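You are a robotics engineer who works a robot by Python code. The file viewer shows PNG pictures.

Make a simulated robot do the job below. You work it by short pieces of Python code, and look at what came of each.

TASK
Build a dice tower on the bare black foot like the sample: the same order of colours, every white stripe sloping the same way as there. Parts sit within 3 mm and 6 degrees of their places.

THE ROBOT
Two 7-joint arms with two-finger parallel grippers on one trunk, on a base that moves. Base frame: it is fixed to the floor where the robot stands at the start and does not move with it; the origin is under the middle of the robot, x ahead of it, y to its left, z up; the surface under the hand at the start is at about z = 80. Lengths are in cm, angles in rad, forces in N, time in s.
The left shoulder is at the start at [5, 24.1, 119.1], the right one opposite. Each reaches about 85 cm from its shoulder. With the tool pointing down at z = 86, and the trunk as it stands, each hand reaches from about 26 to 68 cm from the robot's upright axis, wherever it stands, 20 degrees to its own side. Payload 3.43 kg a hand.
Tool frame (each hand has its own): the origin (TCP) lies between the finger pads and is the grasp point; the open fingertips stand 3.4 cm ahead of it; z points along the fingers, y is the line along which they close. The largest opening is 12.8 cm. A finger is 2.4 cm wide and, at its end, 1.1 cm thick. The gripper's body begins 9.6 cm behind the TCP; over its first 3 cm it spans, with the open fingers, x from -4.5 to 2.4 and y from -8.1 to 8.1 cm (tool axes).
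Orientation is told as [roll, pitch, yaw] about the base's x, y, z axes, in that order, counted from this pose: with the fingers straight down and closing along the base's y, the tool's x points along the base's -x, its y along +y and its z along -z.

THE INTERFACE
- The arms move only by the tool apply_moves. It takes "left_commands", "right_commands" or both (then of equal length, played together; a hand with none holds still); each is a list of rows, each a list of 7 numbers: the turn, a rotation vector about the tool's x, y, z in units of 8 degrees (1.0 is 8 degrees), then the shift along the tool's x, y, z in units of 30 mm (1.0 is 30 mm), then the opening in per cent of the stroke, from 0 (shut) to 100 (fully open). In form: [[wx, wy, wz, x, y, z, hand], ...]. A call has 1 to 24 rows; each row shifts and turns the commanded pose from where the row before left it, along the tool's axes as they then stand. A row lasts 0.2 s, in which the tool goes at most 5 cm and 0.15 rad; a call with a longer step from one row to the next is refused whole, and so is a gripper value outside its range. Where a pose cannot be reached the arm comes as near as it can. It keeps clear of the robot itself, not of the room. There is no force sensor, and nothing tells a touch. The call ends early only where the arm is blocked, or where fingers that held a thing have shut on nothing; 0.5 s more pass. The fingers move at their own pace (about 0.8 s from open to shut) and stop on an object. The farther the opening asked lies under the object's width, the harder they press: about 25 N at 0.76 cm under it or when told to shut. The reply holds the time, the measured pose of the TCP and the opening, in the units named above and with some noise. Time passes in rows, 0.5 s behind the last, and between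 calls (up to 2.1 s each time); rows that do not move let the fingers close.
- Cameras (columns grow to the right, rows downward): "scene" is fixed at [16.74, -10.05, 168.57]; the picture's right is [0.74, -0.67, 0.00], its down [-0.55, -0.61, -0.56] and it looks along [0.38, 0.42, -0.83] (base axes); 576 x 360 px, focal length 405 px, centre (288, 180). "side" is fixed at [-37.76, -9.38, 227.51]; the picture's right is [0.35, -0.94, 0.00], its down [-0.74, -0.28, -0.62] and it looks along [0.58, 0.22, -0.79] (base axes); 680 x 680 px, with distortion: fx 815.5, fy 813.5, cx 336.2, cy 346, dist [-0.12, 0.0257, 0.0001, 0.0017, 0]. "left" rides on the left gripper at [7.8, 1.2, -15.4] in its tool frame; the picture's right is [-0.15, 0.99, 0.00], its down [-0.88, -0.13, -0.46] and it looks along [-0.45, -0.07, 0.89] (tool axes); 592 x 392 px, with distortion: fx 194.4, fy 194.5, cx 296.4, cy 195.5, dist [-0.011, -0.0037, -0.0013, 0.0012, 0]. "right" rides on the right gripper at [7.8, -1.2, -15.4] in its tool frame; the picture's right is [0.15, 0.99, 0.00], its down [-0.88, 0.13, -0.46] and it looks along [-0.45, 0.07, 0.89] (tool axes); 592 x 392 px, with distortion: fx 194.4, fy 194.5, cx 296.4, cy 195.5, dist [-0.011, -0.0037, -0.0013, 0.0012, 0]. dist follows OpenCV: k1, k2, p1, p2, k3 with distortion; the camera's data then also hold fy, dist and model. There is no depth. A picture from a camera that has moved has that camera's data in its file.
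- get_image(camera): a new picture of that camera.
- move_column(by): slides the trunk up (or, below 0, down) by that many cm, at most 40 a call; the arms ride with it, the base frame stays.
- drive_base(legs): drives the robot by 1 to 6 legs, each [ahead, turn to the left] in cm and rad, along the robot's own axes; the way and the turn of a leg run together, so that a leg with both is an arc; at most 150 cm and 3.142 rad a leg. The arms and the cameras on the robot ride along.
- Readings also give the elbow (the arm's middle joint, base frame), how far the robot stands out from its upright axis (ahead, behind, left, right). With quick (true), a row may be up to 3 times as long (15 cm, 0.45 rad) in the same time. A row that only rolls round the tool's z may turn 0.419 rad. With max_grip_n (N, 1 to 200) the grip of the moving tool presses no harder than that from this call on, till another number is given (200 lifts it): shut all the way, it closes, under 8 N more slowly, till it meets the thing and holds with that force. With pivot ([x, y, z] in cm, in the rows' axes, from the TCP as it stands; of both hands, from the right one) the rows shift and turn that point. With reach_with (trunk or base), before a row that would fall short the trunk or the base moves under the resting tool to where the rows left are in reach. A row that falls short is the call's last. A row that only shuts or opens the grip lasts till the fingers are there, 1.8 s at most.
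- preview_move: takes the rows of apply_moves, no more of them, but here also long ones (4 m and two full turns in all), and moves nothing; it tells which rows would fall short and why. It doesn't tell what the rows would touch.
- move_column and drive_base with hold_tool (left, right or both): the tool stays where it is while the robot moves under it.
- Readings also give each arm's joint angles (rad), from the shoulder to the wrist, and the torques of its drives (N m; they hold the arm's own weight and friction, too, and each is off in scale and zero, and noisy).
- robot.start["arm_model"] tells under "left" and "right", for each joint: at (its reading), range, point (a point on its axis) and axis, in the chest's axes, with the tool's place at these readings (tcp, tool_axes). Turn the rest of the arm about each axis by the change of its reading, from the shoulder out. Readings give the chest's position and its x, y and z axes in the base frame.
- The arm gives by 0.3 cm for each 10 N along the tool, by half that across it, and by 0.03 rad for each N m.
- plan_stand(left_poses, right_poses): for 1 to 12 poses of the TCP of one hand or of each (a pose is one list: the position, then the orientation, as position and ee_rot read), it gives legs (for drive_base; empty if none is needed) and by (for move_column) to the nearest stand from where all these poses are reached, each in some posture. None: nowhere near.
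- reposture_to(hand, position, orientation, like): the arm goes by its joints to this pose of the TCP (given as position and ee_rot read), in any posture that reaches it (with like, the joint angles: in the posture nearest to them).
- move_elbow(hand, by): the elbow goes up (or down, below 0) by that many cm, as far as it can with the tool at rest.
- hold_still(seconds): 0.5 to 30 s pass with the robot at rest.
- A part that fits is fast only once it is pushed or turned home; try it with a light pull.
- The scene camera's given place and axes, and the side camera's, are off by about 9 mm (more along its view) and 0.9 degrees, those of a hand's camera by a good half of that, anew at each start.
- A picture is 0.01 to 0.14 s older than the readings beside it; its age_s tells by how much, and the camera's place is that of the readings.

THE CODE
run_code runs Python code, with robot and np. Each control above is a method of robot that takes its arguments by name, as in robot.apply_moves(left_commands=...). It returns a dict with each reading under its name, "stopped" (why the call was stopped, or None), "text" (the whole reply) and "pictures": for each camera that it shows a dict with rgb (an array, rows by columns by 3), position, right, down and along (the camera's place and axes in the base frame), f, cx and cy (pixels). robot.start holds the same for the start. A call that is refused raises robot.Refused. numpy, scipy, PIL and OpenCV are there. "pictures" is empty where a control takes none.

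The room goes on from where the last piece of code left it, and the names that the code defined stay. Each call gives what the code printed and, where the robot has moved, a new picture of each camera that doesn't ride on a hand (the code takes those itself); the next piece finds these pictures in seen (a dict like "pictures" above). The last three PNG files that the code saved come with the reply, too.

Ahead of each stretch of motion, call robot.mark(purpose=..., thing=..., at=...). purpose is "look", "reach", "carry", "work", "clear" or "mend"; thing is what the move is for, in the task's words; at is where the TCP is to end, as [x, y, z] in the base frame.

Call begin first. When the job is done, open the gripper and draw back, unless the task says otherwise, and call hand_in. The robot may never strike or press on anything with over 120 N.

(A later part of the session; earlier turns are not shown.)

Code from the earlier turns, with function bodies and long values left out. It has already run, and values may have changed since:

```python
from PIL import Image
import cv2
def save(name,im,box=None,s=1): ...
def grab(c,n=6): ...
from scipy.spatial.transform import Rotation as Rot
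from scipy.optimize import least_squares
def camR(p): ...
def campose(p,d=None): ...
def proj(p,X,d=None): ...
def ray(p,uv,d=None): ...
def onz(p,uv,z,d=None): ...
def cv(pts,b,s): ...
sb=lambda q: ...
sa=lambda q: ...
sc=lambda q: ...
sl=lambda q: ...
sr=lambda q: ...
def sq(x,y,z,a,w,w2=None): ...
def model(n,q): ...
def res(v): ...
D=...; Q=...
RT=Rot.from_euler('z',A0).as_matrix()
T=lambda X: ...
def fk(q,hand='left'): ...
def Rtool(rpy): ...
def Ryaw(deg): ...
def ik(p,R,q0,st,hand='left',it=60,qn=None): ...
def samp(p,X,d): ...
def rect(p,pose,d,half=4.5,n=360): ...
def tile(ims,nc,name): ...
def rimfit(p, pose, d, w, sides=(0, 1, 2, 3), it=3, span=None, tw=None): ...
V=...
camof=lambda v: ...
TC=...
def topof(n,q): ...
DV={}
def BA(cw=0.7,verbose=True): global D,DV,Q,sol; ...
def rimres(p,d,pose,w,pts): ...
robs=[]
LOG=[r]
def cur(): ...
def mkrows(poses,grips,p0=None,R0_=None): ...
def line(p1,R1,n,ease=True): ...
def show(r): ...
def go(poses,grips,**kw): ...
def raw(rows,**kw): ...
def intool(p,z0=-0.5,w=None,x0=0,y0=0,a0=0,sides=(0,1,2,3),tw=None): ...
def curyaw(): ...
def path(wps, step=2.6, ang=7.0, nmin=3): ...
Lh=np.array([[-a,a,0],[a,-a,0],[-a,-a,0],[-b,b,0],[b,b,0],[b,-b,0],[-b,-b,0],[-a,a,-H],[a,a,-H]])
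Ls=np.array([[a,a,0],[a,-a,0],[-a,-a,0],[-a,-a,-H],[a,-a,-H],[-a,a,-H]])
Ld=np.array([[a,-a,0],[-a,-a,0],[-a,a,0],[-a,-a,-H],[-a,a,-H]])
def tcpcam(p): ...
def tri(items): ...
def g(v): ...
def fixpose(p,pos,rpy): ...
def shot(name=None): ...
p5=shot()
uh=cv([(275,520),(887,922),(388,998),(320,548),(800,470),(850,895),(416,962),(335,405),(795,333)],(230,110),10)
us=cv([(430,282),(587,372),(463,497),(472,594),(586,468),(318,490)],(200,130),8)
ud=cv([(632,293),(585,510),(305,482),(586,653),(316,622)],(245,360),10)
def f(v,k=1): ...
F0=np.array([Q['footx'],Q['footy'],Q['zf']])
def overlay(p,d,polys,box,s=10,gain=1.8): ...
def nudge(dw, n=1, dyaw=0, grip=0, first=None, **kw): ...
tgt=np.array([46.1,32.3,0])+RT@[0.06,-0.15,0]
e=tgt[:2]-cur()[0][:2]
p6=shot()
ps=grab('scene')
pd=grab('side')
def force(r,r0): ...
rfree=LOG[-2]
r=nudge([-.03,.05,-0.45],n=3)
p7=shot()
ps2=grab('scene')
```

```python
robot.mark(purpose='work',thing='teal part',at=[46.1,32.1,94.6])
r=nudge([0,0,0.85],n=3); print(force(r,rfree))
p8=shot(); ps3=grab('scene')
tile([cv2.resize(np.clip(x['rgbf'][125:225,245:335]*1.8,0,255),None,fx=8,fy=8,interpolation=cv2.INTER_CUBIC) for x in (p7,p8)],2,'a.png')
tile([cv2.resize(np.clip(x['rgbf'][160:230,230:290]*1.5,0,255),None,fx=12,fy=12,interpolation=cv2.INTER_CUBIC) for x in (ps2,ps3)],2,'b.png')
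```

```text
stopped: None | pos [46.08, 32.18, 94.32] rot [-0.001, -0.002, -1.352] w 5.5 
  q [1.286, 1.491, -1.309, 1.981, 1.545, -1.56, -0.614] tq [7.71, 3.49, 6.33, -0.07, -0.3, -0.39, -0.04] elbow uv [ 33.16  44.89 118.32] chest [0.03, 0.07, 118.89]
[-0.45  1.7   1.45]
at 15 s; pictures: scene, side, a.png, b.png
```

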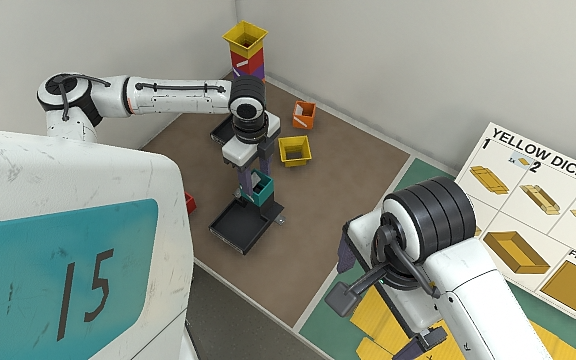

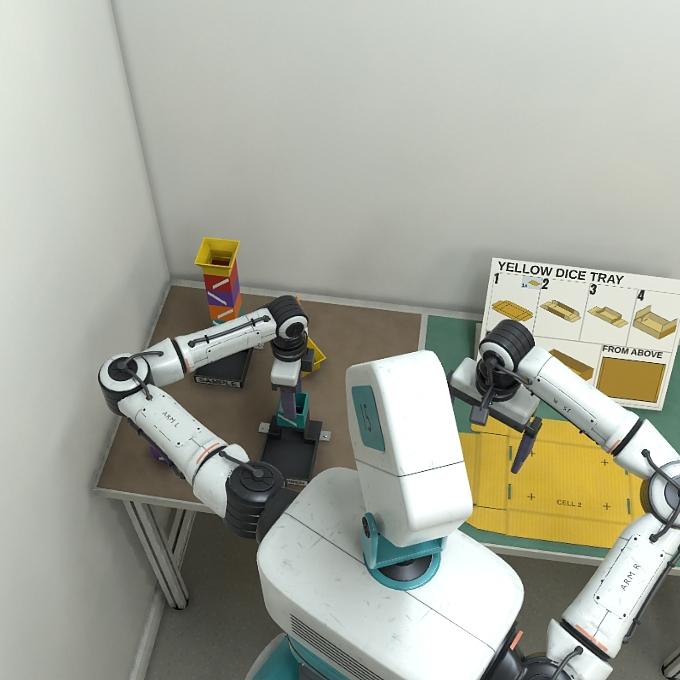

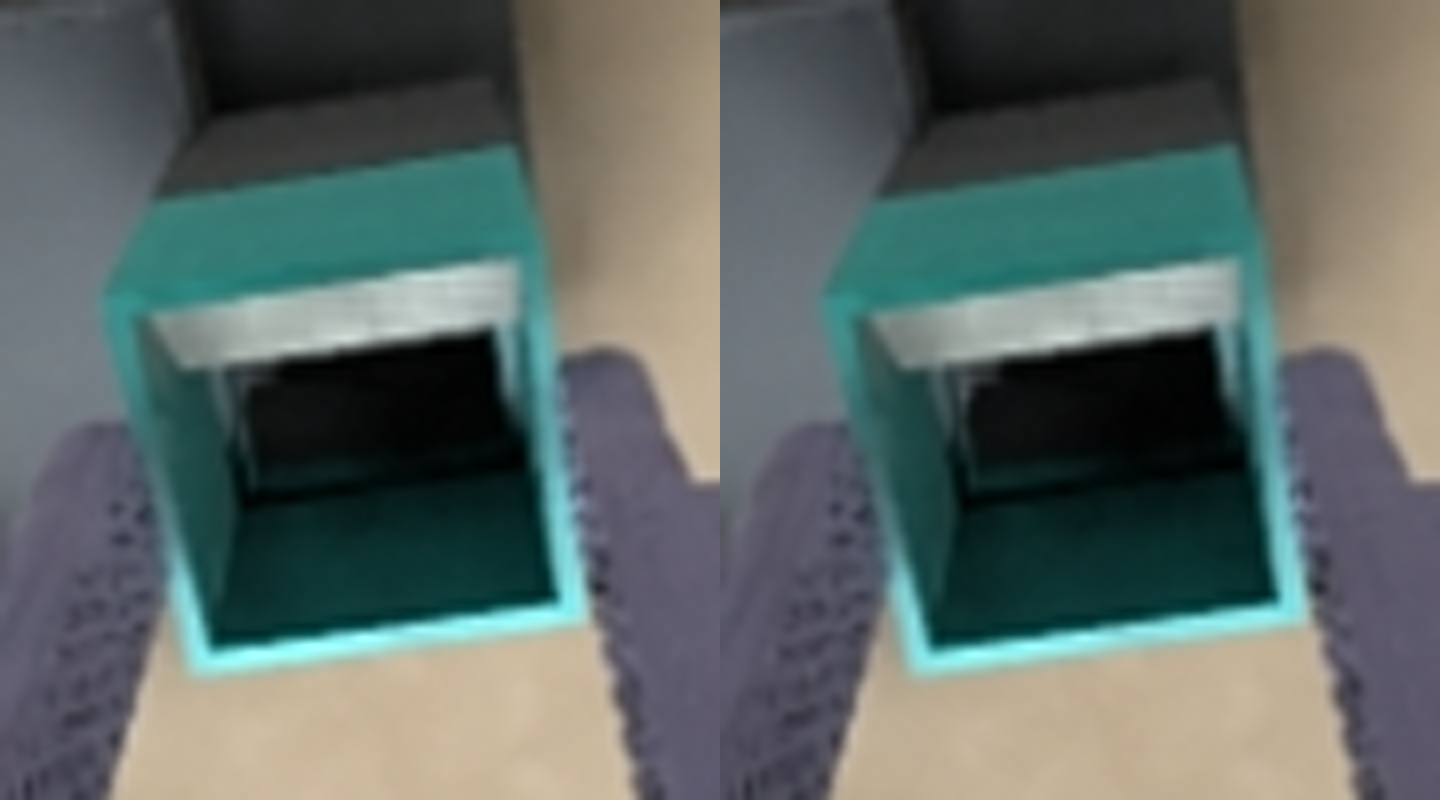

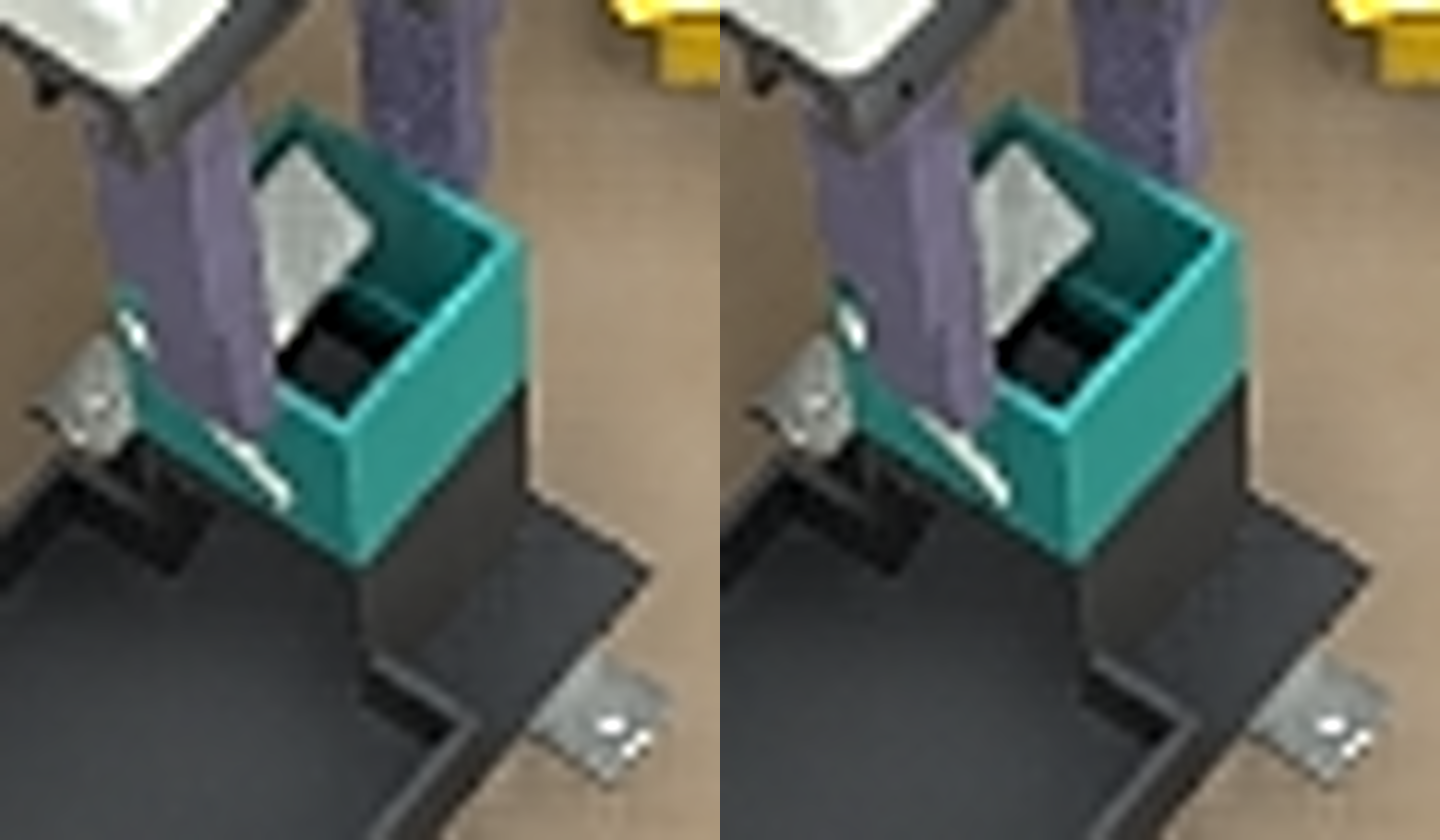

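```python
r=nudge([0,-0.05,0.25],n=2); print(force(r,rfree))
p9=shot(); ps4=grab('scene')
tile([cv2.resize(np.clip(x['rgbf'][160:230,230:290]*1.5,0,255),None,fx=12,fy=12,interpolation=cv2.INTER_CUBIC) for x in (ps3,ps4)],2,'b.png')
```

```text
stopped: None | pos [46.02, 32.14, 94.61] rot [-0.003, 0.003, -1.351] w 5.5 
  q [1.292, 1.489, -1.304, 1.984, 1.546, -1.573, -0.611] tq [7.83, 2.96, 6.44, -0.09, -0.02, -0.12, -0.05] elbow uv [ 33.19  44.89 118.37] chest [0.03, 0.08, 118.9]
[-0.31  0.46  1.35]
at 16 s; pictures: scene, side, b.png
```

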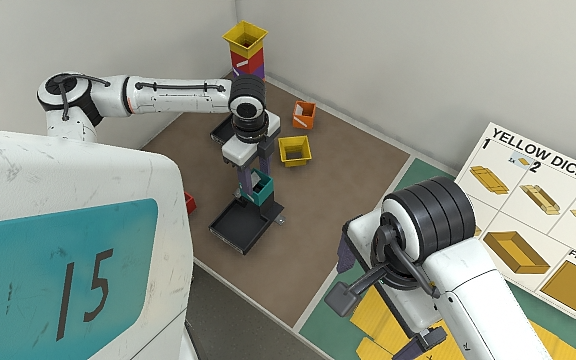

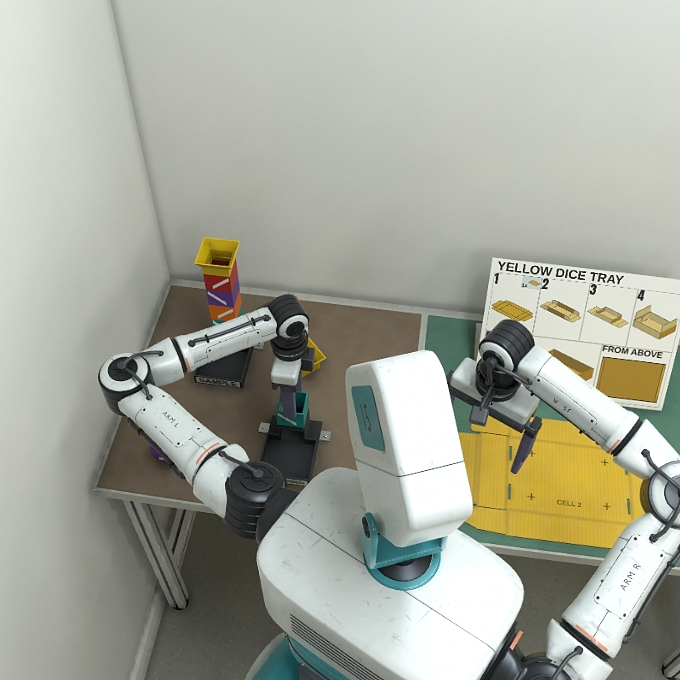

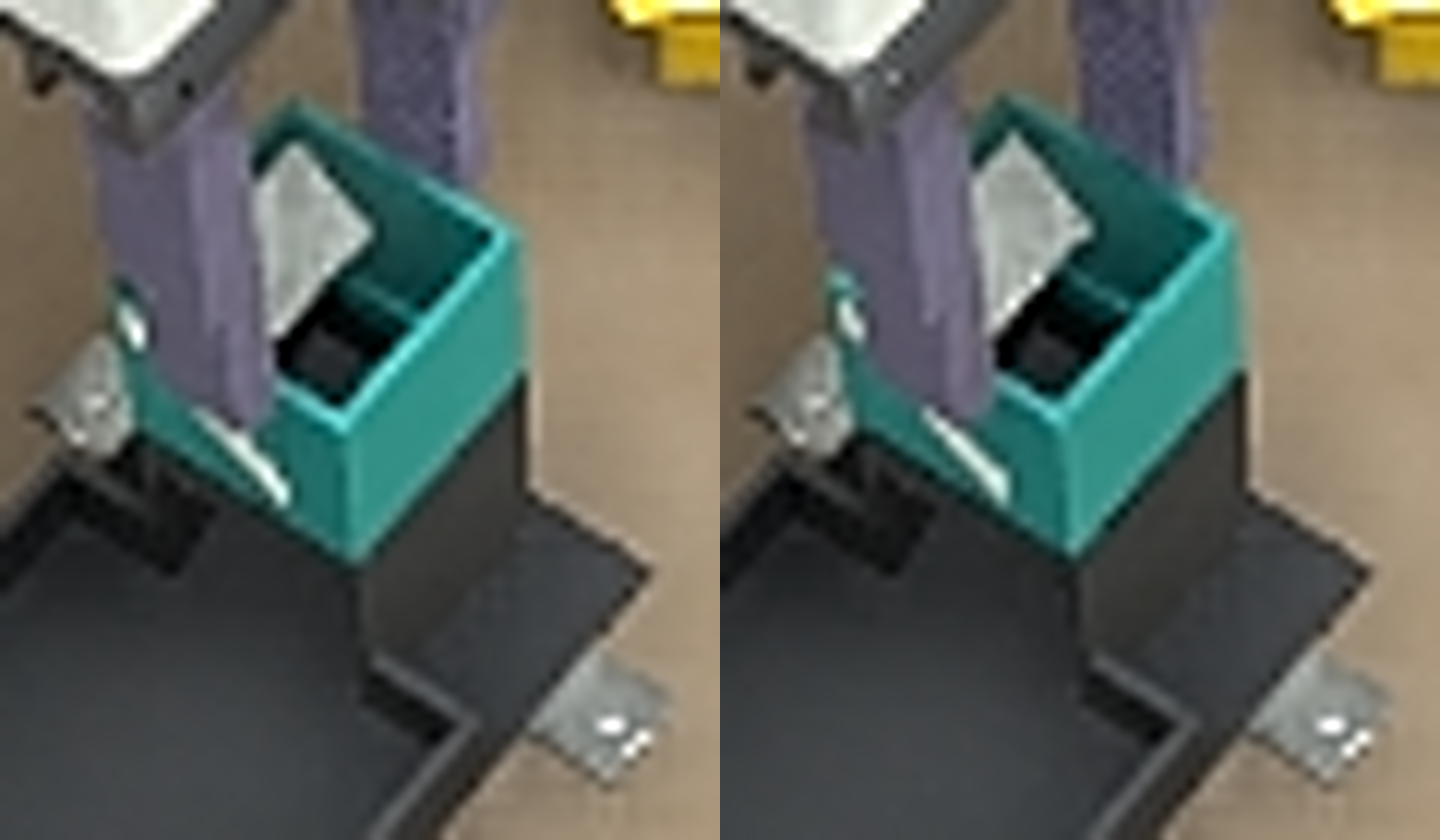

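```python
robot.mark(purpose='carry',thing='teal part',at=[46.05,32.13,94.3])
r=nudge([0.03,0,-0.45],n=2); print(force(r,rfree))
robot.mark(purpose='clear',thing='teal part',at=[46.05,32.13,97])
r=raw([[0,0,0,0,0,0,65]])
assert r['left_gripper_width']>7.5
r=nudge([0,0,2.8],n=2,grip=65)
p=shot('left5'); ps=grab('scene'); pd=grab('side'); PS1,PD1=ps,pd
save('a.png',p['rgb'],None,2)
tile([cv2.resize(np.clip(ps['rgbf'][160:230,230:290]*1.5,0,255),None,fx=12,fy=12,interpolation=cv2.INTER_CUBIC),cv2.resize(np.clip(pd['rgbf'][380:450,265:325]*1.5,0,255),None,fx=12,fy=12,interpolation=cv2.INTER_CUBIC)],2,'b.png')
pose=(Q['footx'],Q['footy'],Q['zf']+Q['h'],Q['foota']); ob=[]
for pp,d in [(p,D['left']),(ps,D['scene'])]:
    pts,off,sg,e=rimfit(pp,pose,d,Q['w']); ob.append((pp,d,pts)); print(off[:,0],np.degrees(off[:,1]),e)
# robot outline at table height, in the robot's axes (up = ahead), 60 x 60 cm
ims=[]
for v in ['left1','right1','left2','left3','left4','left5']:
    im=np.ascontiguousarray(rect(V[v],(0,0,78,-0.248),D[camof(v)],half=36,n=432))
    for dd,col in [(12,(255,0,0))]:
        E=np.array([[31.3,-40,0],[31.3,50,0]])@RT.T@Rot.from_euler('z',-0.248).as_matrix()-[dd,0,0]
        cv2.line(im,(int(216-E[0,1]*6),int(216-E[0,0]*6)),(int(216-E[1,1]*6),int(216-E[1,0]*6)),col,1)
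    ims.append(im)
tile(ims,3,'c.png')
```

```text
stopped: None | pos [46.1, 32.07, 94.34] rot [-0.001, 0.003, -1.351] w 5.5 
  q [1.283, 1.487, -1.307, 1.983, 1.539, -1.56, -0.609] tq [6.32, 2.46, 5.43, 0.47, -0.07, 0.26, 0.03] elbow uv [ 33.13  45.04 118.07] chest [-0.01, 0.07, 118.91]
[ 0.59 -0.46 -3.47]
stopped: None | pos [46.07, 32.12, 94.19] rot [-0.001, 0.003, -1.351] w 8.32 
  q [1.281, 1.487, -1.309, 1.984, 1.536, -1.557, -0.607] tq [7.43, 2.25, 6.26, 0.04, 0.02, -0.07, -0.02] elbow uv [ 33.13  45.04 118.07] chest [0.02, 0.08, 118.9]
stopped: None | pos [46.08, 32.15, 97.05] rot [0.003, 0.003, -1.352] w 8.32 
  q [1.325, 1.487, -1.258, 1.986, 1.576, -1.641, -0.607] tq [7.31, 2.37, 6.11, 0.02, 0.01, -0.05, 0.01] elbow uv [ 33.3   44.82 118.62] chest [0.02, 0.07, 118.9]
[-0.03 -0.24  0.02 -0.01] [ 0.57 -1.15 -0.13 -0.12] 4.596055481170975
[ 0.05  0.06 -0.2   0.01] [0.31 0.51 5.82 0.19] 10.366070589597616
at 19 s; pictures: scene, side, a.png, b.png, c.png
```

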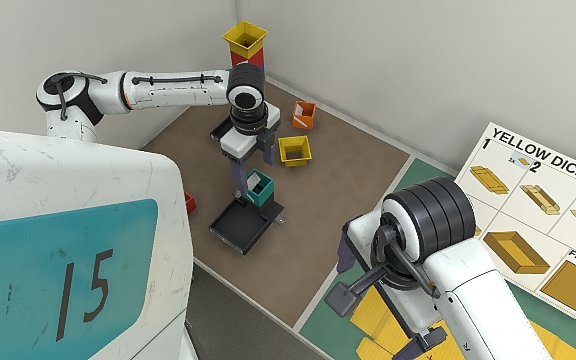

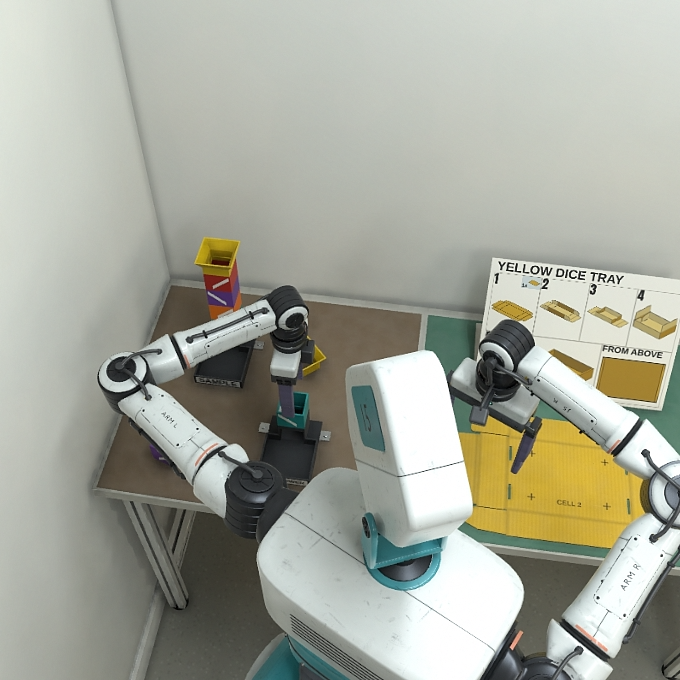

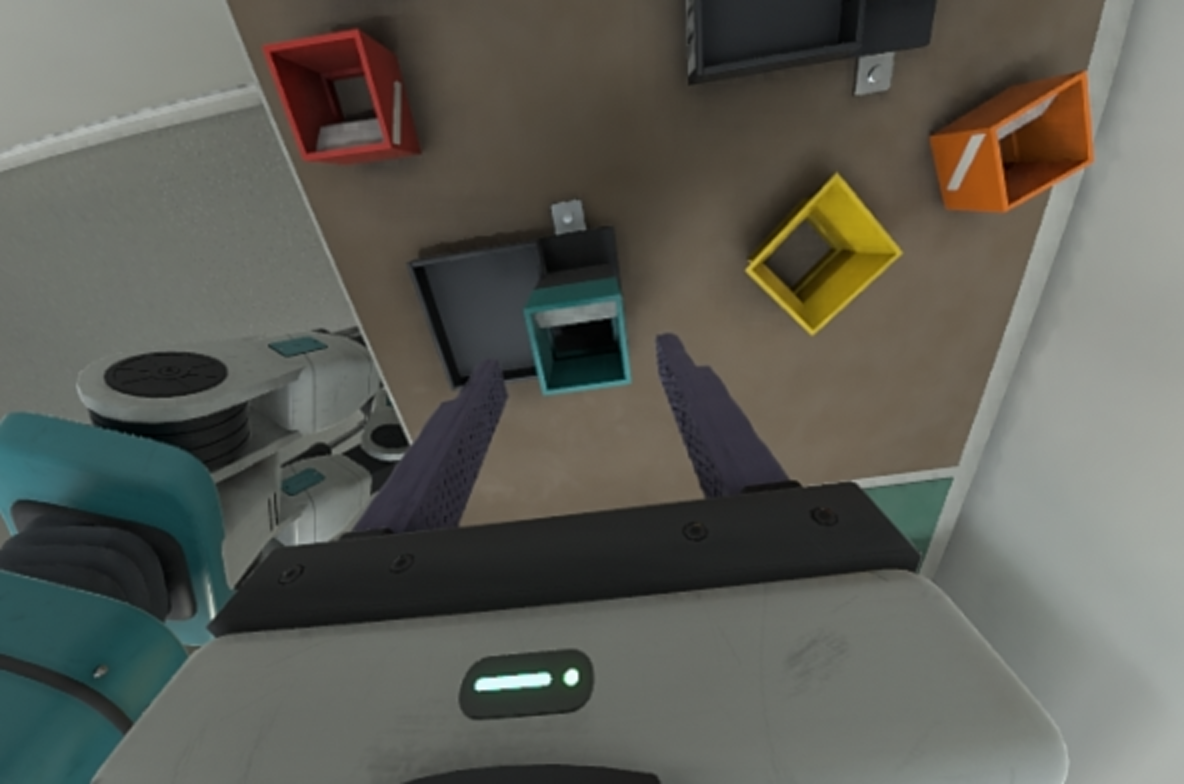

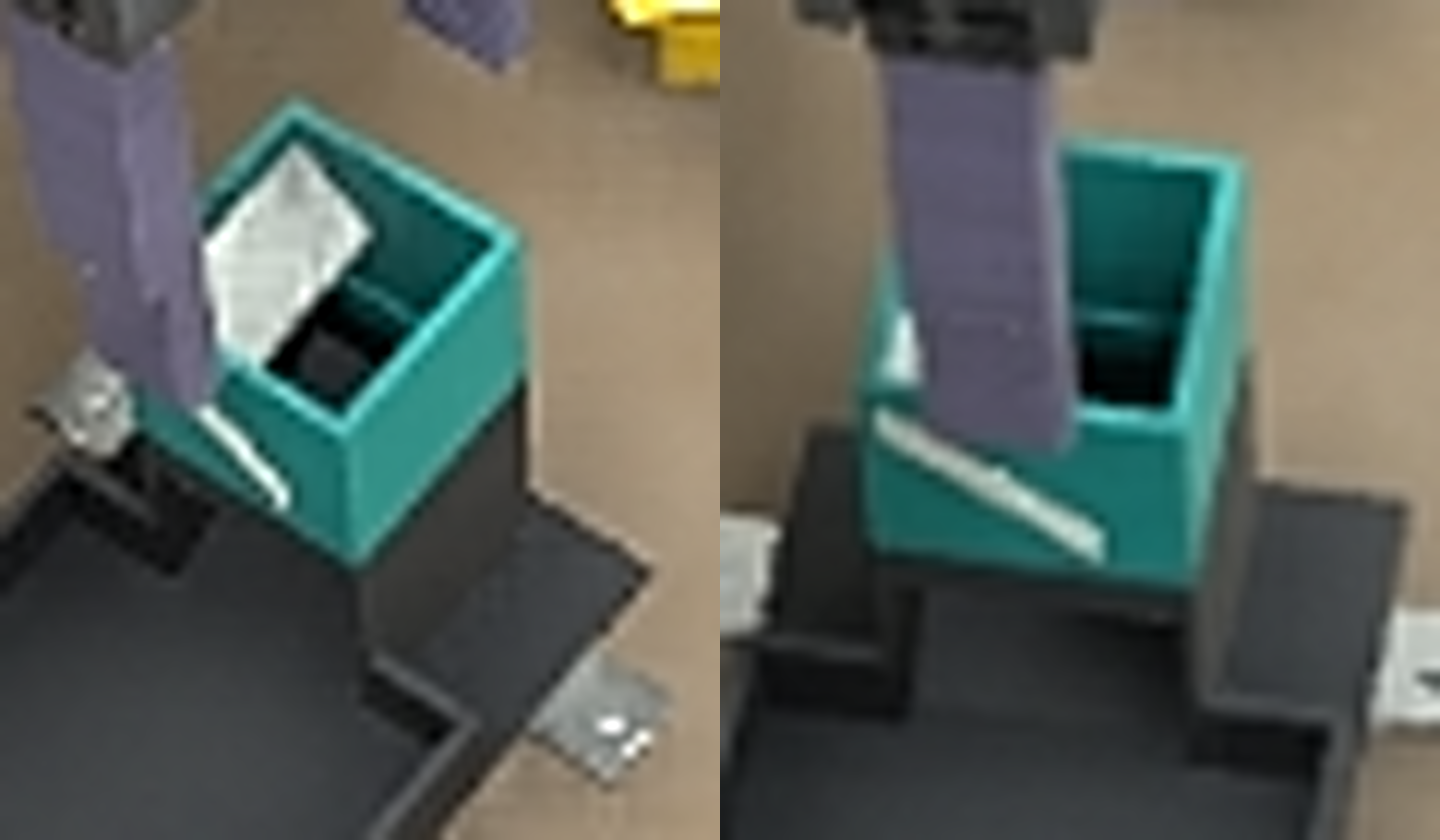

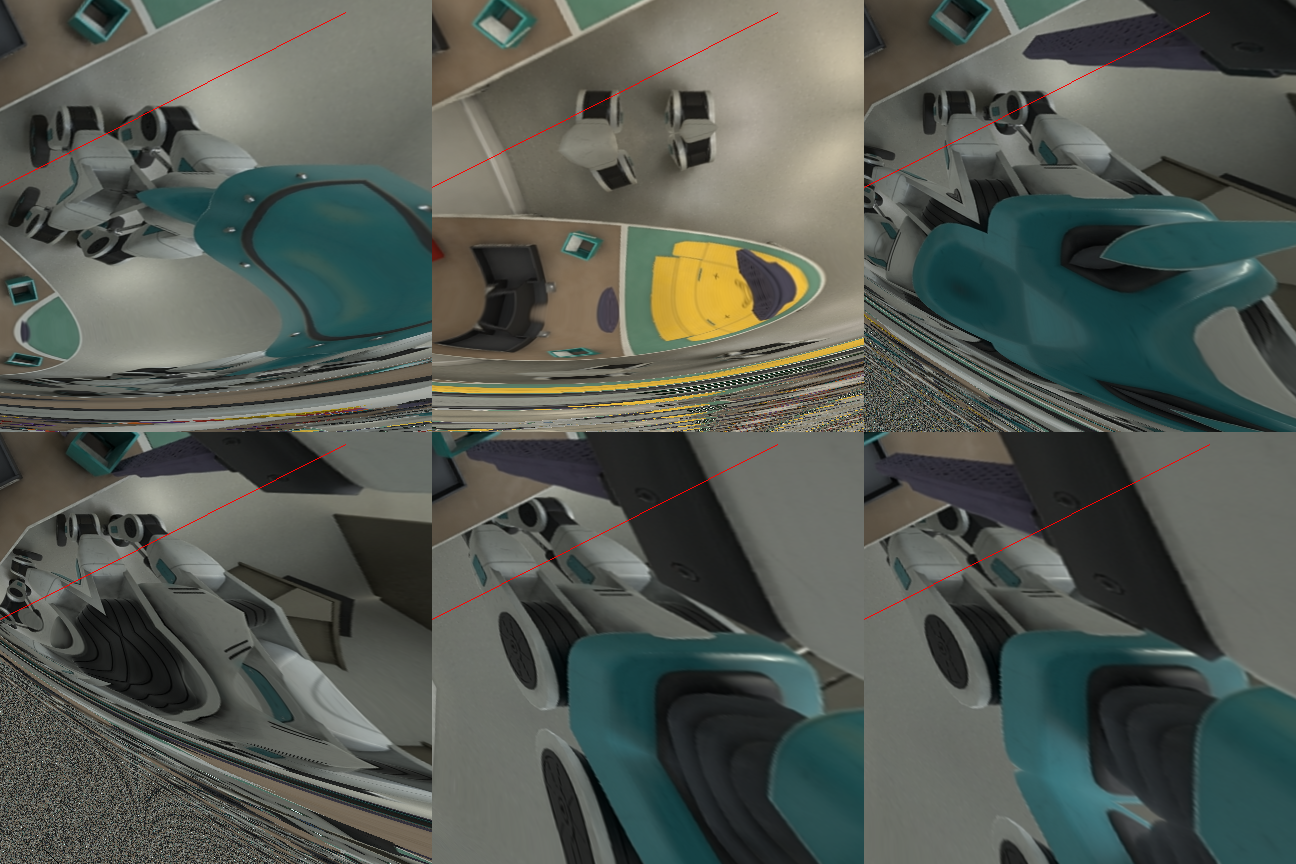

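```python
robs=[o for o in robs if not (o[0]=='left3' and o[1]=='foot')]
for c,n in [('left5','red'),('left5','orange'),('left5','yellow'),('left4','yellow')]:
    pose,w=topof(n,Q); pts,off,sg,e=rimfit(V[c],pose,D['left'],w); robs.append((c,n,pts)); print(c,n,off[:,0],np.degrees(off[:,1]),round(sg,2),round(e,1))
BA(cw=1.0)
for v in V:
    if camof(v)=='left': print(v,(DV[v]-D['left'])*[1,1,1,1000,1000,1000])
print('back edge',T(onz(V['left5'],np.array([(1136,0),(975,465)])/2,79.8,D['left'])))
print('rail',onz(TC,np.array([(275,549),(855,483)])/2,-9.6,D['left']), onz(TC,np.array([(208,628),(921,560)])/2,-11.5,D['left']))
print('sample top z',topof('syel',Q))
save('a.png',PS1['rgb'],(210,10,430,190),6)
```

```text
left5 red [-0.1   0.07  0.14 -0.03] [0.21 0.28 0.28 0.54] 0.79 2.3
left5 orange [-0.07  0.02  0.06 -0.03] [0.43 0.31 0.68 0.27] 0.68 3.1
left5 yellow [-0.05  0.01  0.04 -0.05] [0.41 0.12 0.16 0.27] 0.73 4.8
left4 yellow [ 0.03  0.   -0.    0.  ] [0.24 0.11 0.18 0.18] 0.66 4.0
z0 80.38(0.148); h 4.82(0.027); w 5.57(0.012); zf 86.07(0.143); hy 4.05(0.067); wy 7.81(0.027); purplex 31.58(0.085); purpley 53.98(0.073); purplea -6.14(0.005); redx 30.86(0.067); redy 44.33(0.059); reda 10.33(0.004); footx 46.08(0.055); footy 32.16(0.048); foota 12.44(0.004); tealx 36.54(0.044); tealy 12.97(0.055); teala 37.58(0.004); orangex 73.98(0.114); orangey 45.24(0.099); orangea 37.33(0.005); yellowx 62.85(0.091); yellowy 37.29(0.073); yellowa 55.31(0.003); syelx 63.45(0.130); syely 55.38(0.131); syela 12.67(0.013)
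scene [ 0.78  0.55 -0.21] [-0.35  0.1  -0.07]
side [-0.2   0.04  0.1 ] [ 0.1  -0.09 -0.56]
left [ 0.61 -0.37 -0.41] [-0.43  0.33  0.41]
right [0.12 0.31 0.63] [-0.47 -0.53 -0.33]
finger [1.1  3.39] rms 0.8563844469139613
left [-0.04 -0.04  0.02  0.46 -0.59  0.76]
left1 [-0.   -0.01 -0.03  0.76  0.28  0.13]
left2 [ 0.01  0.02  0.   -0.6  -0.   -1.25]
left3 [ 0.01 -0.05 -0.15 -0.02  0.07 -0.01]
left4 [ 0.04  0.02  0.02 -0.2  -0.1  -0.04]
left5 [ 0.02 -0.01  0.   -0.08  0.78  0.42]
back edge [[91.61 36.06 79.8 ]
 [91.19 -2.66 79.8 ]]
rail [[ 2.27 -6.15 -9.6 ]
 [ 2.25  6.36 -9.6 ]] [[  2.42  -5.95 -11.5 ]
 [  2.33   6.26 -11.5 ]]
sample top z ((np.float64(63.446650531704336), np.float64(55.37866357570601), np.float64(109.40224509177273), np.float64(0.22113016466162005)), np.float64(7.808354328970418))
at 19 s; pictures: a.png
```

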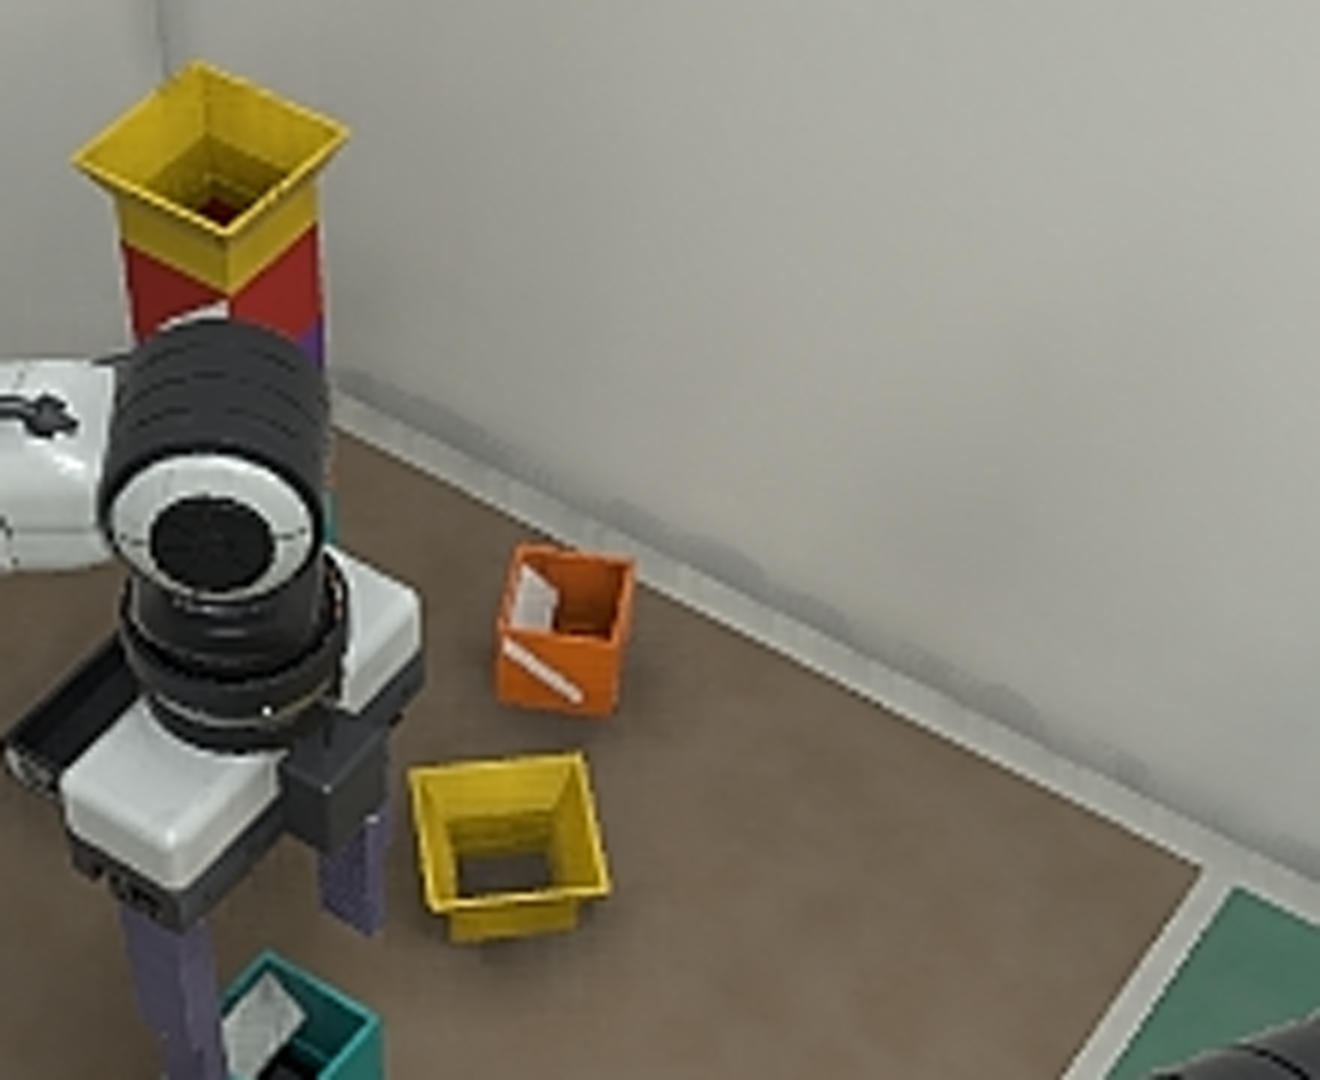

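```python
robot.mark(purpose='reach',thing='orange part',at=[74.0,45.2,85.2])
r=robot.drive_base(legs=[[12,0]]); LOG.append(r); show(r); print(r['robot x, y, heading'])
def stand():
    r=LOG[-1]; c=r['chest position']; ax=r['chest axes']; return (c[0],c[1],np.arctan2(ax[0][1],ax[0][0]),c[2])
def boxd(X,c,hw,z0,z1):
    Y=T(X)-T([c[0],c[1],0]); d=np.c_[np.maximum(np.abs(Y[:,:2])-hw,0),np.maximum(np.maximum(z0-Y[:,2],Y[:,2]-z1),0)]; return np.linalg.norm(d,axis=1)
HB=np.array([[x,y,z] for x in(-4.5,-1,2.4) for y in(-6.4,-3,0,3,6.4) for z in(-9.6,-12.5,-15.5)]+[[x,y,z] for x in (6,10.8) for y in(-1.5,3.8) for z in(-14,-19)])
def check(poses,every=2):
    q=np.array(LOG[-1]['left_joint angles']); S=(Q['syelx'],Q['syely'])
    ds=lambda X:min(boxd(X,S,2.8,80,107).min(),boxd(X,S,3.9,107,109.5).min())
    for i,(p_,R) in enumerate(poses):
        q,e,pts=ik(p_,R,q,stand()); fa=np.linspace(pts[3],pts[5],20)
        if i%every==0 or i==len(poses)-1: print(i,np.array(p_),q,round(e,3),'elbow',T(pts[3])[0],'fore-sample %.1f hand-sample %.1f'%(ds(fa),ds(p_+HB@R.T)),'hand max uv',T(p_+HB@R.T).max(0)[:2])
ps_=path([[67.5,36,96,-10],[73.98,45.24,92,37.3]],ang=8); print(len(ps_))
check(ps_+[(np.array([73.98,45.24,z]),Ryaw(37.3)) for z in (90,88,86,85)])
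print(robot.preview_move(left_commands=mkrows(ps_+[(np.array([73.98,45.24,85]),Ryaw(37.3))],[65]*30))['text'])
p=shot('left6'); save('a.png',p['rgb'],None,2)
```

```text
stopped: None | pos [57.8, 29.31, 96.88] rot [0.001, 0.003, -1.347] w 8.32 
  q [1.323, 1.487, -1.26, 1.983, 1.576, -1.639, -0.609] tq [7.39, 2.11, 6.23, -0.11, 0.03, -0.1, -0.02] elbow uv [ 43.94  39.37 118.75] chest [11.94, -2.86, 119.07]
[12.01, -3.33, -0.247]
16
0 [58.37 29.49 96.88] [ 1.32  1.48 -1.26  1.97  1.57 -1.64 -0.55] 0.0 elbow [ 44.3   39.26 118.48] fore-sample 20.8 hand-sample 10.1 hand max uv [70.07 27.16]
2 [60.61 30.53 96.8 ] [ 1.33  1.44 -1.26  1.86  1.56 -1.65 -0.35] 0.0 elbow [ 45.3   38.51 118.19] fore-sample 19.4 hand-sample 9.5 hand max uv [73.32 28.09]
4 [62.83 31.97 96.63] [ 1.33  1.4  -1.26  1.75  1.54 -1.65 -0.16] 0.0 elbow [ 46.17  37.8  117.94] fore-sample 18.0 hand-sample 9.2 hand max uv [76.09 28.62]
6 [65.02 33.73 96.38] [ 1.33  1.36 -1.26  1.63  1.53 -1.65  0.02] 0.0 elbow [ 47.02  37.06 117.7 ] fore-sample 16.6 hand-sample 9.3 hand max uv [78.36 28.69]
8 [67.18 35.69 96.05] [ 1.34  1.32 -1.26  1.49  1.51 -1.65  0.19] 0.0 elbow [ 47.93  36.19 117.45] fore-sample 15.1 hand-sample 9.3 hand max uv [80.1  28.27]
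10 [69.31 38.01 95.4 ] [ 1.34  1.27 -1.26  1.34  1.49 -1.64  0.35] 0.0 elbow [ 48.91  35.16 117.15] fore-sample 13.6 hand-sample 7.6 hand max uv [81.41 28.81]
12 [71.4  40.96 94.09] [ 1.33  1.22 -1.27  1.15  1.46 -1.61  0.48] 0.0 elbow [ 50.04  33.85 116.71] fore-sample 11.7 hand-sample 5.5 hand max uv [83.71 31.35]
14 [73.47 44.35 92.44] [ 1.34  1.13 -1.27  0.89  1.44 -1.58  0.58] 0.0 elbow [ 51.6   31.74 116.17] fore-sample 9.8 hand-sample 3.5 hand max uv [87.83 34.98]
16 [73.98 45.24 90.  ] [ 1.3   1.09 -1.28  0.8   1.45 -1.52  0.59] 0.0 elbow [ 52.12  30.81 115.33] fore-sample 8.7 hand-sample 3.5 hand max uv [88.79 35.85]
18 [73.98 45.24 86.  ] [ 1.22  1.06 -1.28  0.74  1.47 -1.44  0.56] 0.0 elbow [ 52.32  30.09 113.84] fore-sample 7.7 hand-sample 4.6 hand max uv [88.79 35.85]
19 [73.98 45.24 85.  ] [ 1.2   1.05 -1.28  0.72  1.47 -1.41  0.56] 0.0 elbow [ 52.4   29.83 113.45] fore-sample 7.7 hand-sample 4.6 hand max uv [88.79 35.85]
every row is in reach
at 20 s; pictures: scene, side, a.png
```

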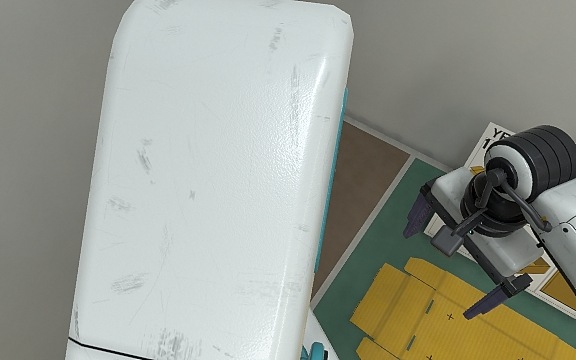

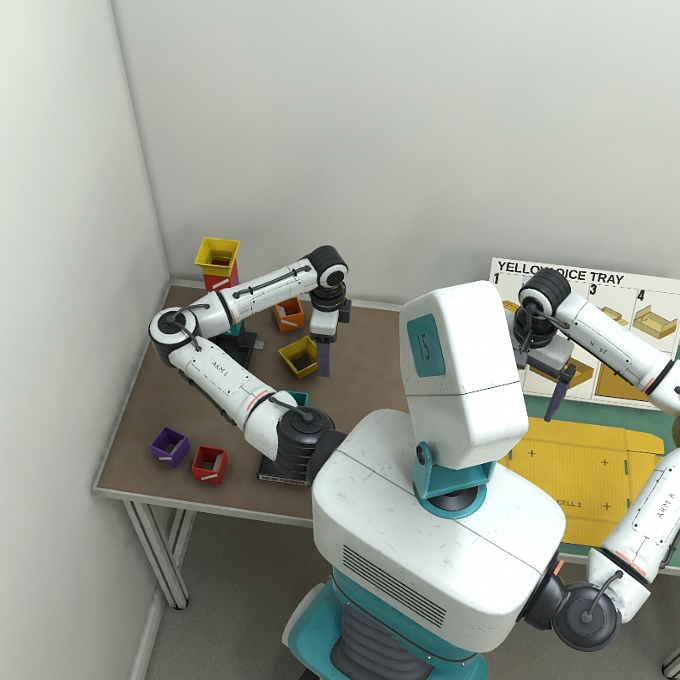

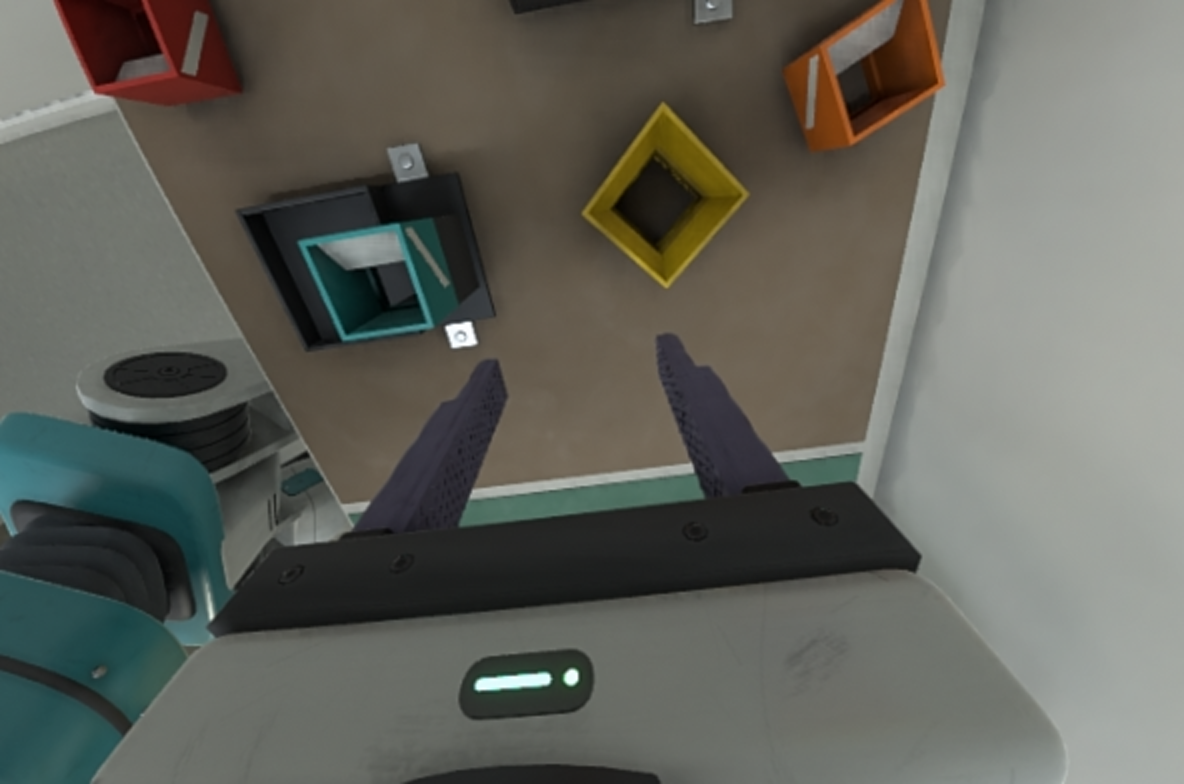

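```python
def locate(p,pose,w,d=None,fixz=True,sides=(0,1,2,3),pr=True):
    d=D['left'] if d is None else d; pose=np.array(pose,float)
    for i in range(2):
        pts,off,sg,e=rimfit(p,pose,d,w,sides=sides)
        s=least_squares(lambda v:np.r_[rimres(p,d,v,w,pts),(v[2]-pose[2])*(100 if fixz else 0)],pose); pose=s.x
    if pr: print('pose',pose[:3],round(np.degrees(pose[3]),2),'res',s.fun[:-1],round(e,1))
    return pose,pts
TOP=lambda k:(Q['footx'],Q['footy'],Q['zf']+k*Q['h'],Q['foota'])
_=locate(p,TOP(1),Q['w']); _=locate(p,TOP(1),Q['w'],fixz=False); _=locate(p,*topof('yellow',Q))
robot.mark(purpose='reach',thing='orange part',at=[74.0,45.2,85.2])
r=go(ps_,65)
p=shot('left7'); po,pts=locate(p,*topof('orange',Q)); _=locate(p,*topof('orange',Q),fixz=False)
save('a.png',p['rgb'],None,2)
```

```text
pose [45.99 32.21 90.89] 12.49 res [ 0.02  0.14  0.1  -0.    0.09  0.09  0.06  0.06] 3.2
pose [46.02 32.23 90.95] 12.49 res [-0.04  0.08  0.03 -0.06  0.02  0.02 -0.02 -0.02] 3.2
pose [62.71 37.3  84.43] 55.27 res [-0.1  -0.11 -0.15 -0.13 -0.13 -0.14 -0.17 -0.17] 3.5
stopped: None | pos [74.18, 45.24, 92.18] rot [-0.002, 0.005, 0.654] w 8.32 
  q [1.34, 1.08, -1.251, 0.775, 1.417, -1.578, 0.574] tq [12.14, 3.31, 4.3, 1.05, -0.06, 0.05, 0.03] elbow uv [ 52.27  30.66 115.86] chest [11.93, -2.87, 119.09]
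pose [73.95 45.51 85.19] 37.35 res [0.06 0.06 0.06 0.11 0.09 0.01 0.07 0.11] 3.7
pose [73.93 45.5  85.27] 37.35 res [-0.02 -0.02 -0.01  0.03  0.03 -0.05 -0.01  0.04] 3.7
at 24 s; pictures: scene, side, a.png
```

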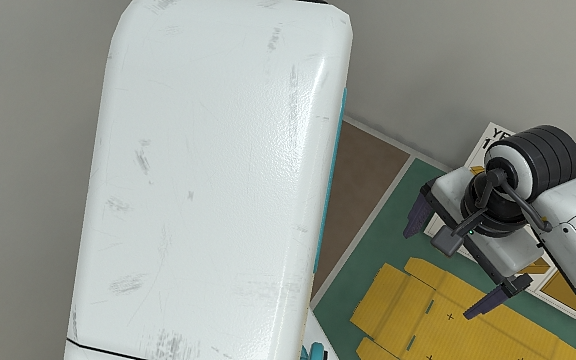

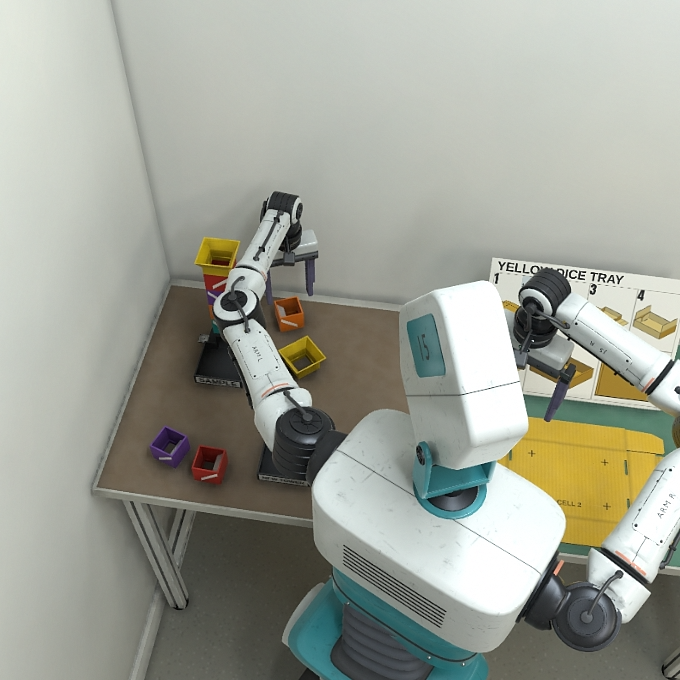

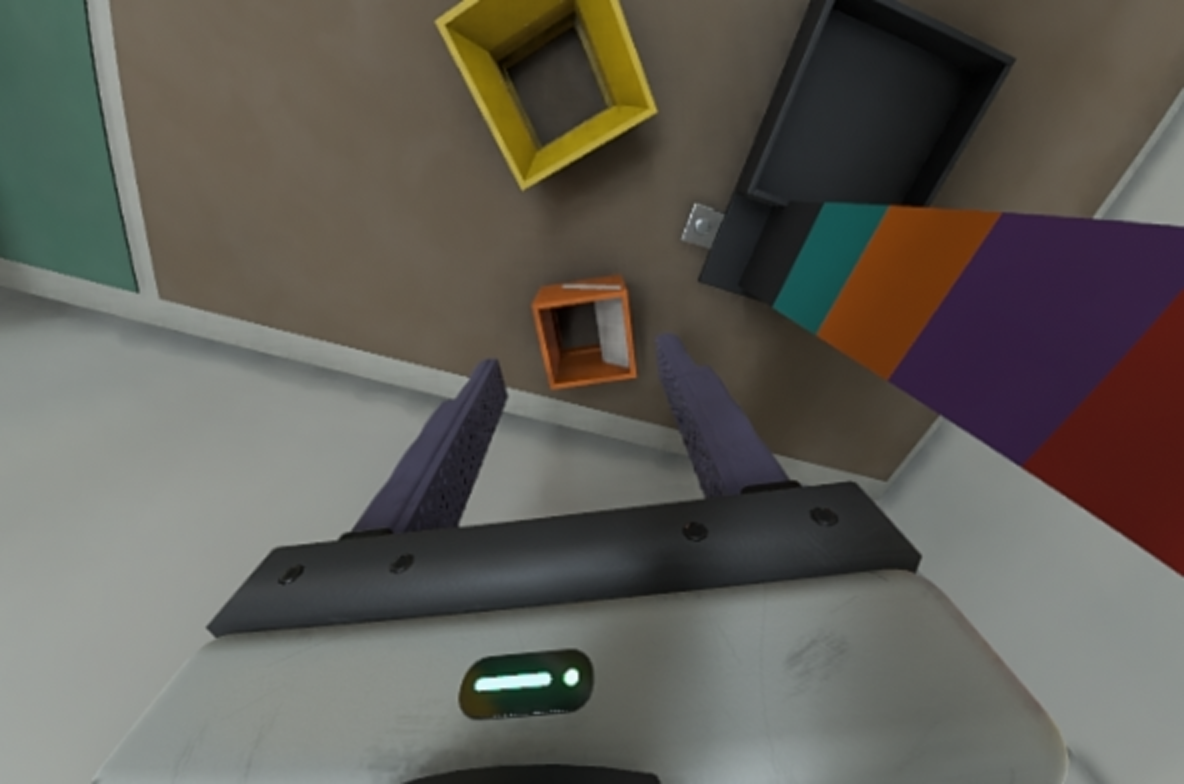

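```python
robs.append(('left7','orange',pts))
pose,w=topof('yellow',Q)
print(proj(V['left7'],sq(*pose,w),D['left']))
pts_,off,sg,e=rimfit(V['left7'],pose,D['left'],w,span={1:(-3.2,.5),2:(2,3.3)},sides=(0,1,3)); print(off,e); robs.append(('left7','yellow',pts_))
robs.append(('left6','yellow',locate(V['left6'],pose,w)[1]))
robs=[o for o in robs if not (o[0]=='left3')]+[(o[0],o[1],[q for q in o[2] if q[0]!=1]) for o in robs if o[0]=='left3']
BA(cw=1.0)
for v in V:
    if camof(v)=='left': print(v,(DV[v]-D['left'])*[1,1,1,1000,1000,1000])
po,pts=locate(V['left7'],*topof('orange',Q))
```

```text
[[326.11  53.75]
 [258.36  93.5 ]
 [213.87   8.04]
 [290.02 -46.06]]
[[ 0.23  0.  ]
 [ 0.14  0.  ]
 [ 0.   -0.  ]
 [-0.16  0.  ]] 3.0209542875447006
pose [62.71 37.3  84.43] 55.27 res [-0.1  -0.11 -0.15 -0.13 -0.13 -0.14 -0.17 -0.17] 3.5
z0 80.46(0.148); h 4.82(0.025); w 5.57(0.009); zf 86.16(0.145); hy 4.01(0.040); wy 7.81(0.016); purplex 31.45(0.058); purpley 54.03(0.055); purplea -5.99(0.005); redx 30.75(0.048); redy 44.37(0.047); reda 10.50(0.004); footx 46.01(0.042); footy 32.24(0.040); foota 12.58(0.003); tealx 36.52(0.043); tealy 13.02(0.052); teala 37.74(0.004); orangex 73.86(0.070); orangey 45.40(0.062); orangea 37.47(0.004); yellowx 62.79(0.051); yellowy 37.42(0.048); yellowa 55.41(0.002); syelx 63.31(0.103); syely 55.50(0.112); syela 12.82(0.013)
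scene [ 0.85  0.52 -0.24] [-0.32 -0.01 -0.18]
side [-0.02 -0.01  0.04] [ 0.09 -0.2  -0.68]
left [ 0.6  -0.35 -0.51] [-0.34  0.39  0.27]
right [0.15 0.35 0.57] [-0.48 -0.45 -0.46]
finger [1.12 3.4 ] rms 0.8447516813835899
left [-0.02 -0.04  0.01  0.35 -0.34  0.93]
left1 [ 0.02 -0.01 -0.03  0.47  0.5   0.34]
left2 [ 0.01  0.02  0.01 -0.82 -0.06 -1.24]
left3 [ 0.02 -0.02 -0.04  0.11  0.07 -0.04]
left4 [ 0.01 -0.    0.03 -0.2  -0.53 -0.21]
left5 [-0.02 -0.02  0.01  0.01  0.4   0.05]
left6 [ 0.08  0.01 -0.05  0.09  0.61  0.27]
left7 [-0.05 -0.06 -0.01  0.51 -0.27 -0.12]
pose [73.9  45.48 85.28] 37.51 res [ 0.04  0.04  0.05  0.1   0.07 -0.01  0.06  0.1 ] 3.7
at 24 s; pictures: none, as the robot has not moved
```

```python
LEV=0.4
def intool(p,z0=-0.3,w=None,x0=0,y0=0,a0=0,sides=(0,1,2,3),tw=None):
    w=Q['w'] if w is None else w
    F=np.diag([1.,-1,-1]); pc=dict(TC)
    for k in ['position','right','down','along']: pc[k]=F@TC[k]
    pc['rgbf']=p['rgbf']; pose=np.array([x0,-y0,-z0,-a0],float)
    for i in range(2):
        pts,off,sg,e=rimfit(pc,pose,D['left'],w,sides=sides,tw=tw)
        s=least_squares(lambda v:rimres(pc,D['left'],v,w,pts),pose); pose=s.x
    print('in tool x,y,z,yaw(up)',pose[0].round(3),-pose[1].round(3),-pose[2].round(3),np.degrees(pose[3]).round(2),'res',s.fun,round(e,1))
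    return pose,pc
robot.mark(purpose='reach',thing='orange part',at=[73.9,45.5,85.0])
r=go(path([[po[0],po[1],85.0,np.degrees(po[3])]],step=2),65)
r=raw([[0,0,0,0,0,0,0]])
pg=shot(); h0,pc=intool(pg)
robot.mark(purpose='carry',thing='orange part',at=[46.0,32.2,95.5])
r=nudge([0,0,1.3],n=3)
pl=shot(); h1,pc=intool(pl)
tile([cv2.resize(np.clip(x['rgbf'][130:250,230:350]*1.3,0,255),None,fx=6,fy=6,interpolation=cv2.INTER_CUBIC) for x in (pg,pl)],2,'a.png')
```

```text
stopped: None | pos [73.94, 45.43, 84.94] rot [-0.003, 0.004, 0.649] w 8.32 
  q [1.183, 1.033, -1.232, 0.696, 1.447, -1.424, 0.536] tq [12.24, 5.08, 4.05, 0.93, -0.01, 0.01, 0.04] elbow uv [ 52.37  29.61 112.92] chest [11.93, -2.87, 119.09]
stopped: None | pos [73.97, 45.47, 84.93] rot [-0.003, 0.002, 0.651] w 5.49 
  q [1.185, 1.035, -1.232, 0.698, 1.445, -1.426, 0.536] tq [12.35, 4.3, 4.02, 0.57, 0.01, -0.02, -0.01] elbow uv [ 52.55  29.57 112.93] chest [11.93, -2.87, 119.09]
in tool x,y,z,yaw(up) 0.006 0.01 -0.35 0.16 res [ 0.1   0.02  0.03 -0.16  0.1   0.06 -0.21  0.08] 7.1
stopped: None | pos [73.98, 45.48, 86.31] rot [-0.003, 0.002, 0.651] w 5.49 
  q [1.206, 1.052, -1.225, 0.73, 1.436, -1.456, 0.55] tq [12.52, 4.17, 4.29, 0.48, -0.01, -0.1, -0.05] elbow uv [ 51.95  30.   113.81] chest [11.93, -2.86, 119.09]
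in tool x,y,z,yaw(up) 0.015 0.005 -0.359 -0.03 res [ 0.09 -0.06  0.03 -0.06 -0.01  0.04 -0.12  0.08] 7.1
at 27 s; pictures: scene, side, a.png
```

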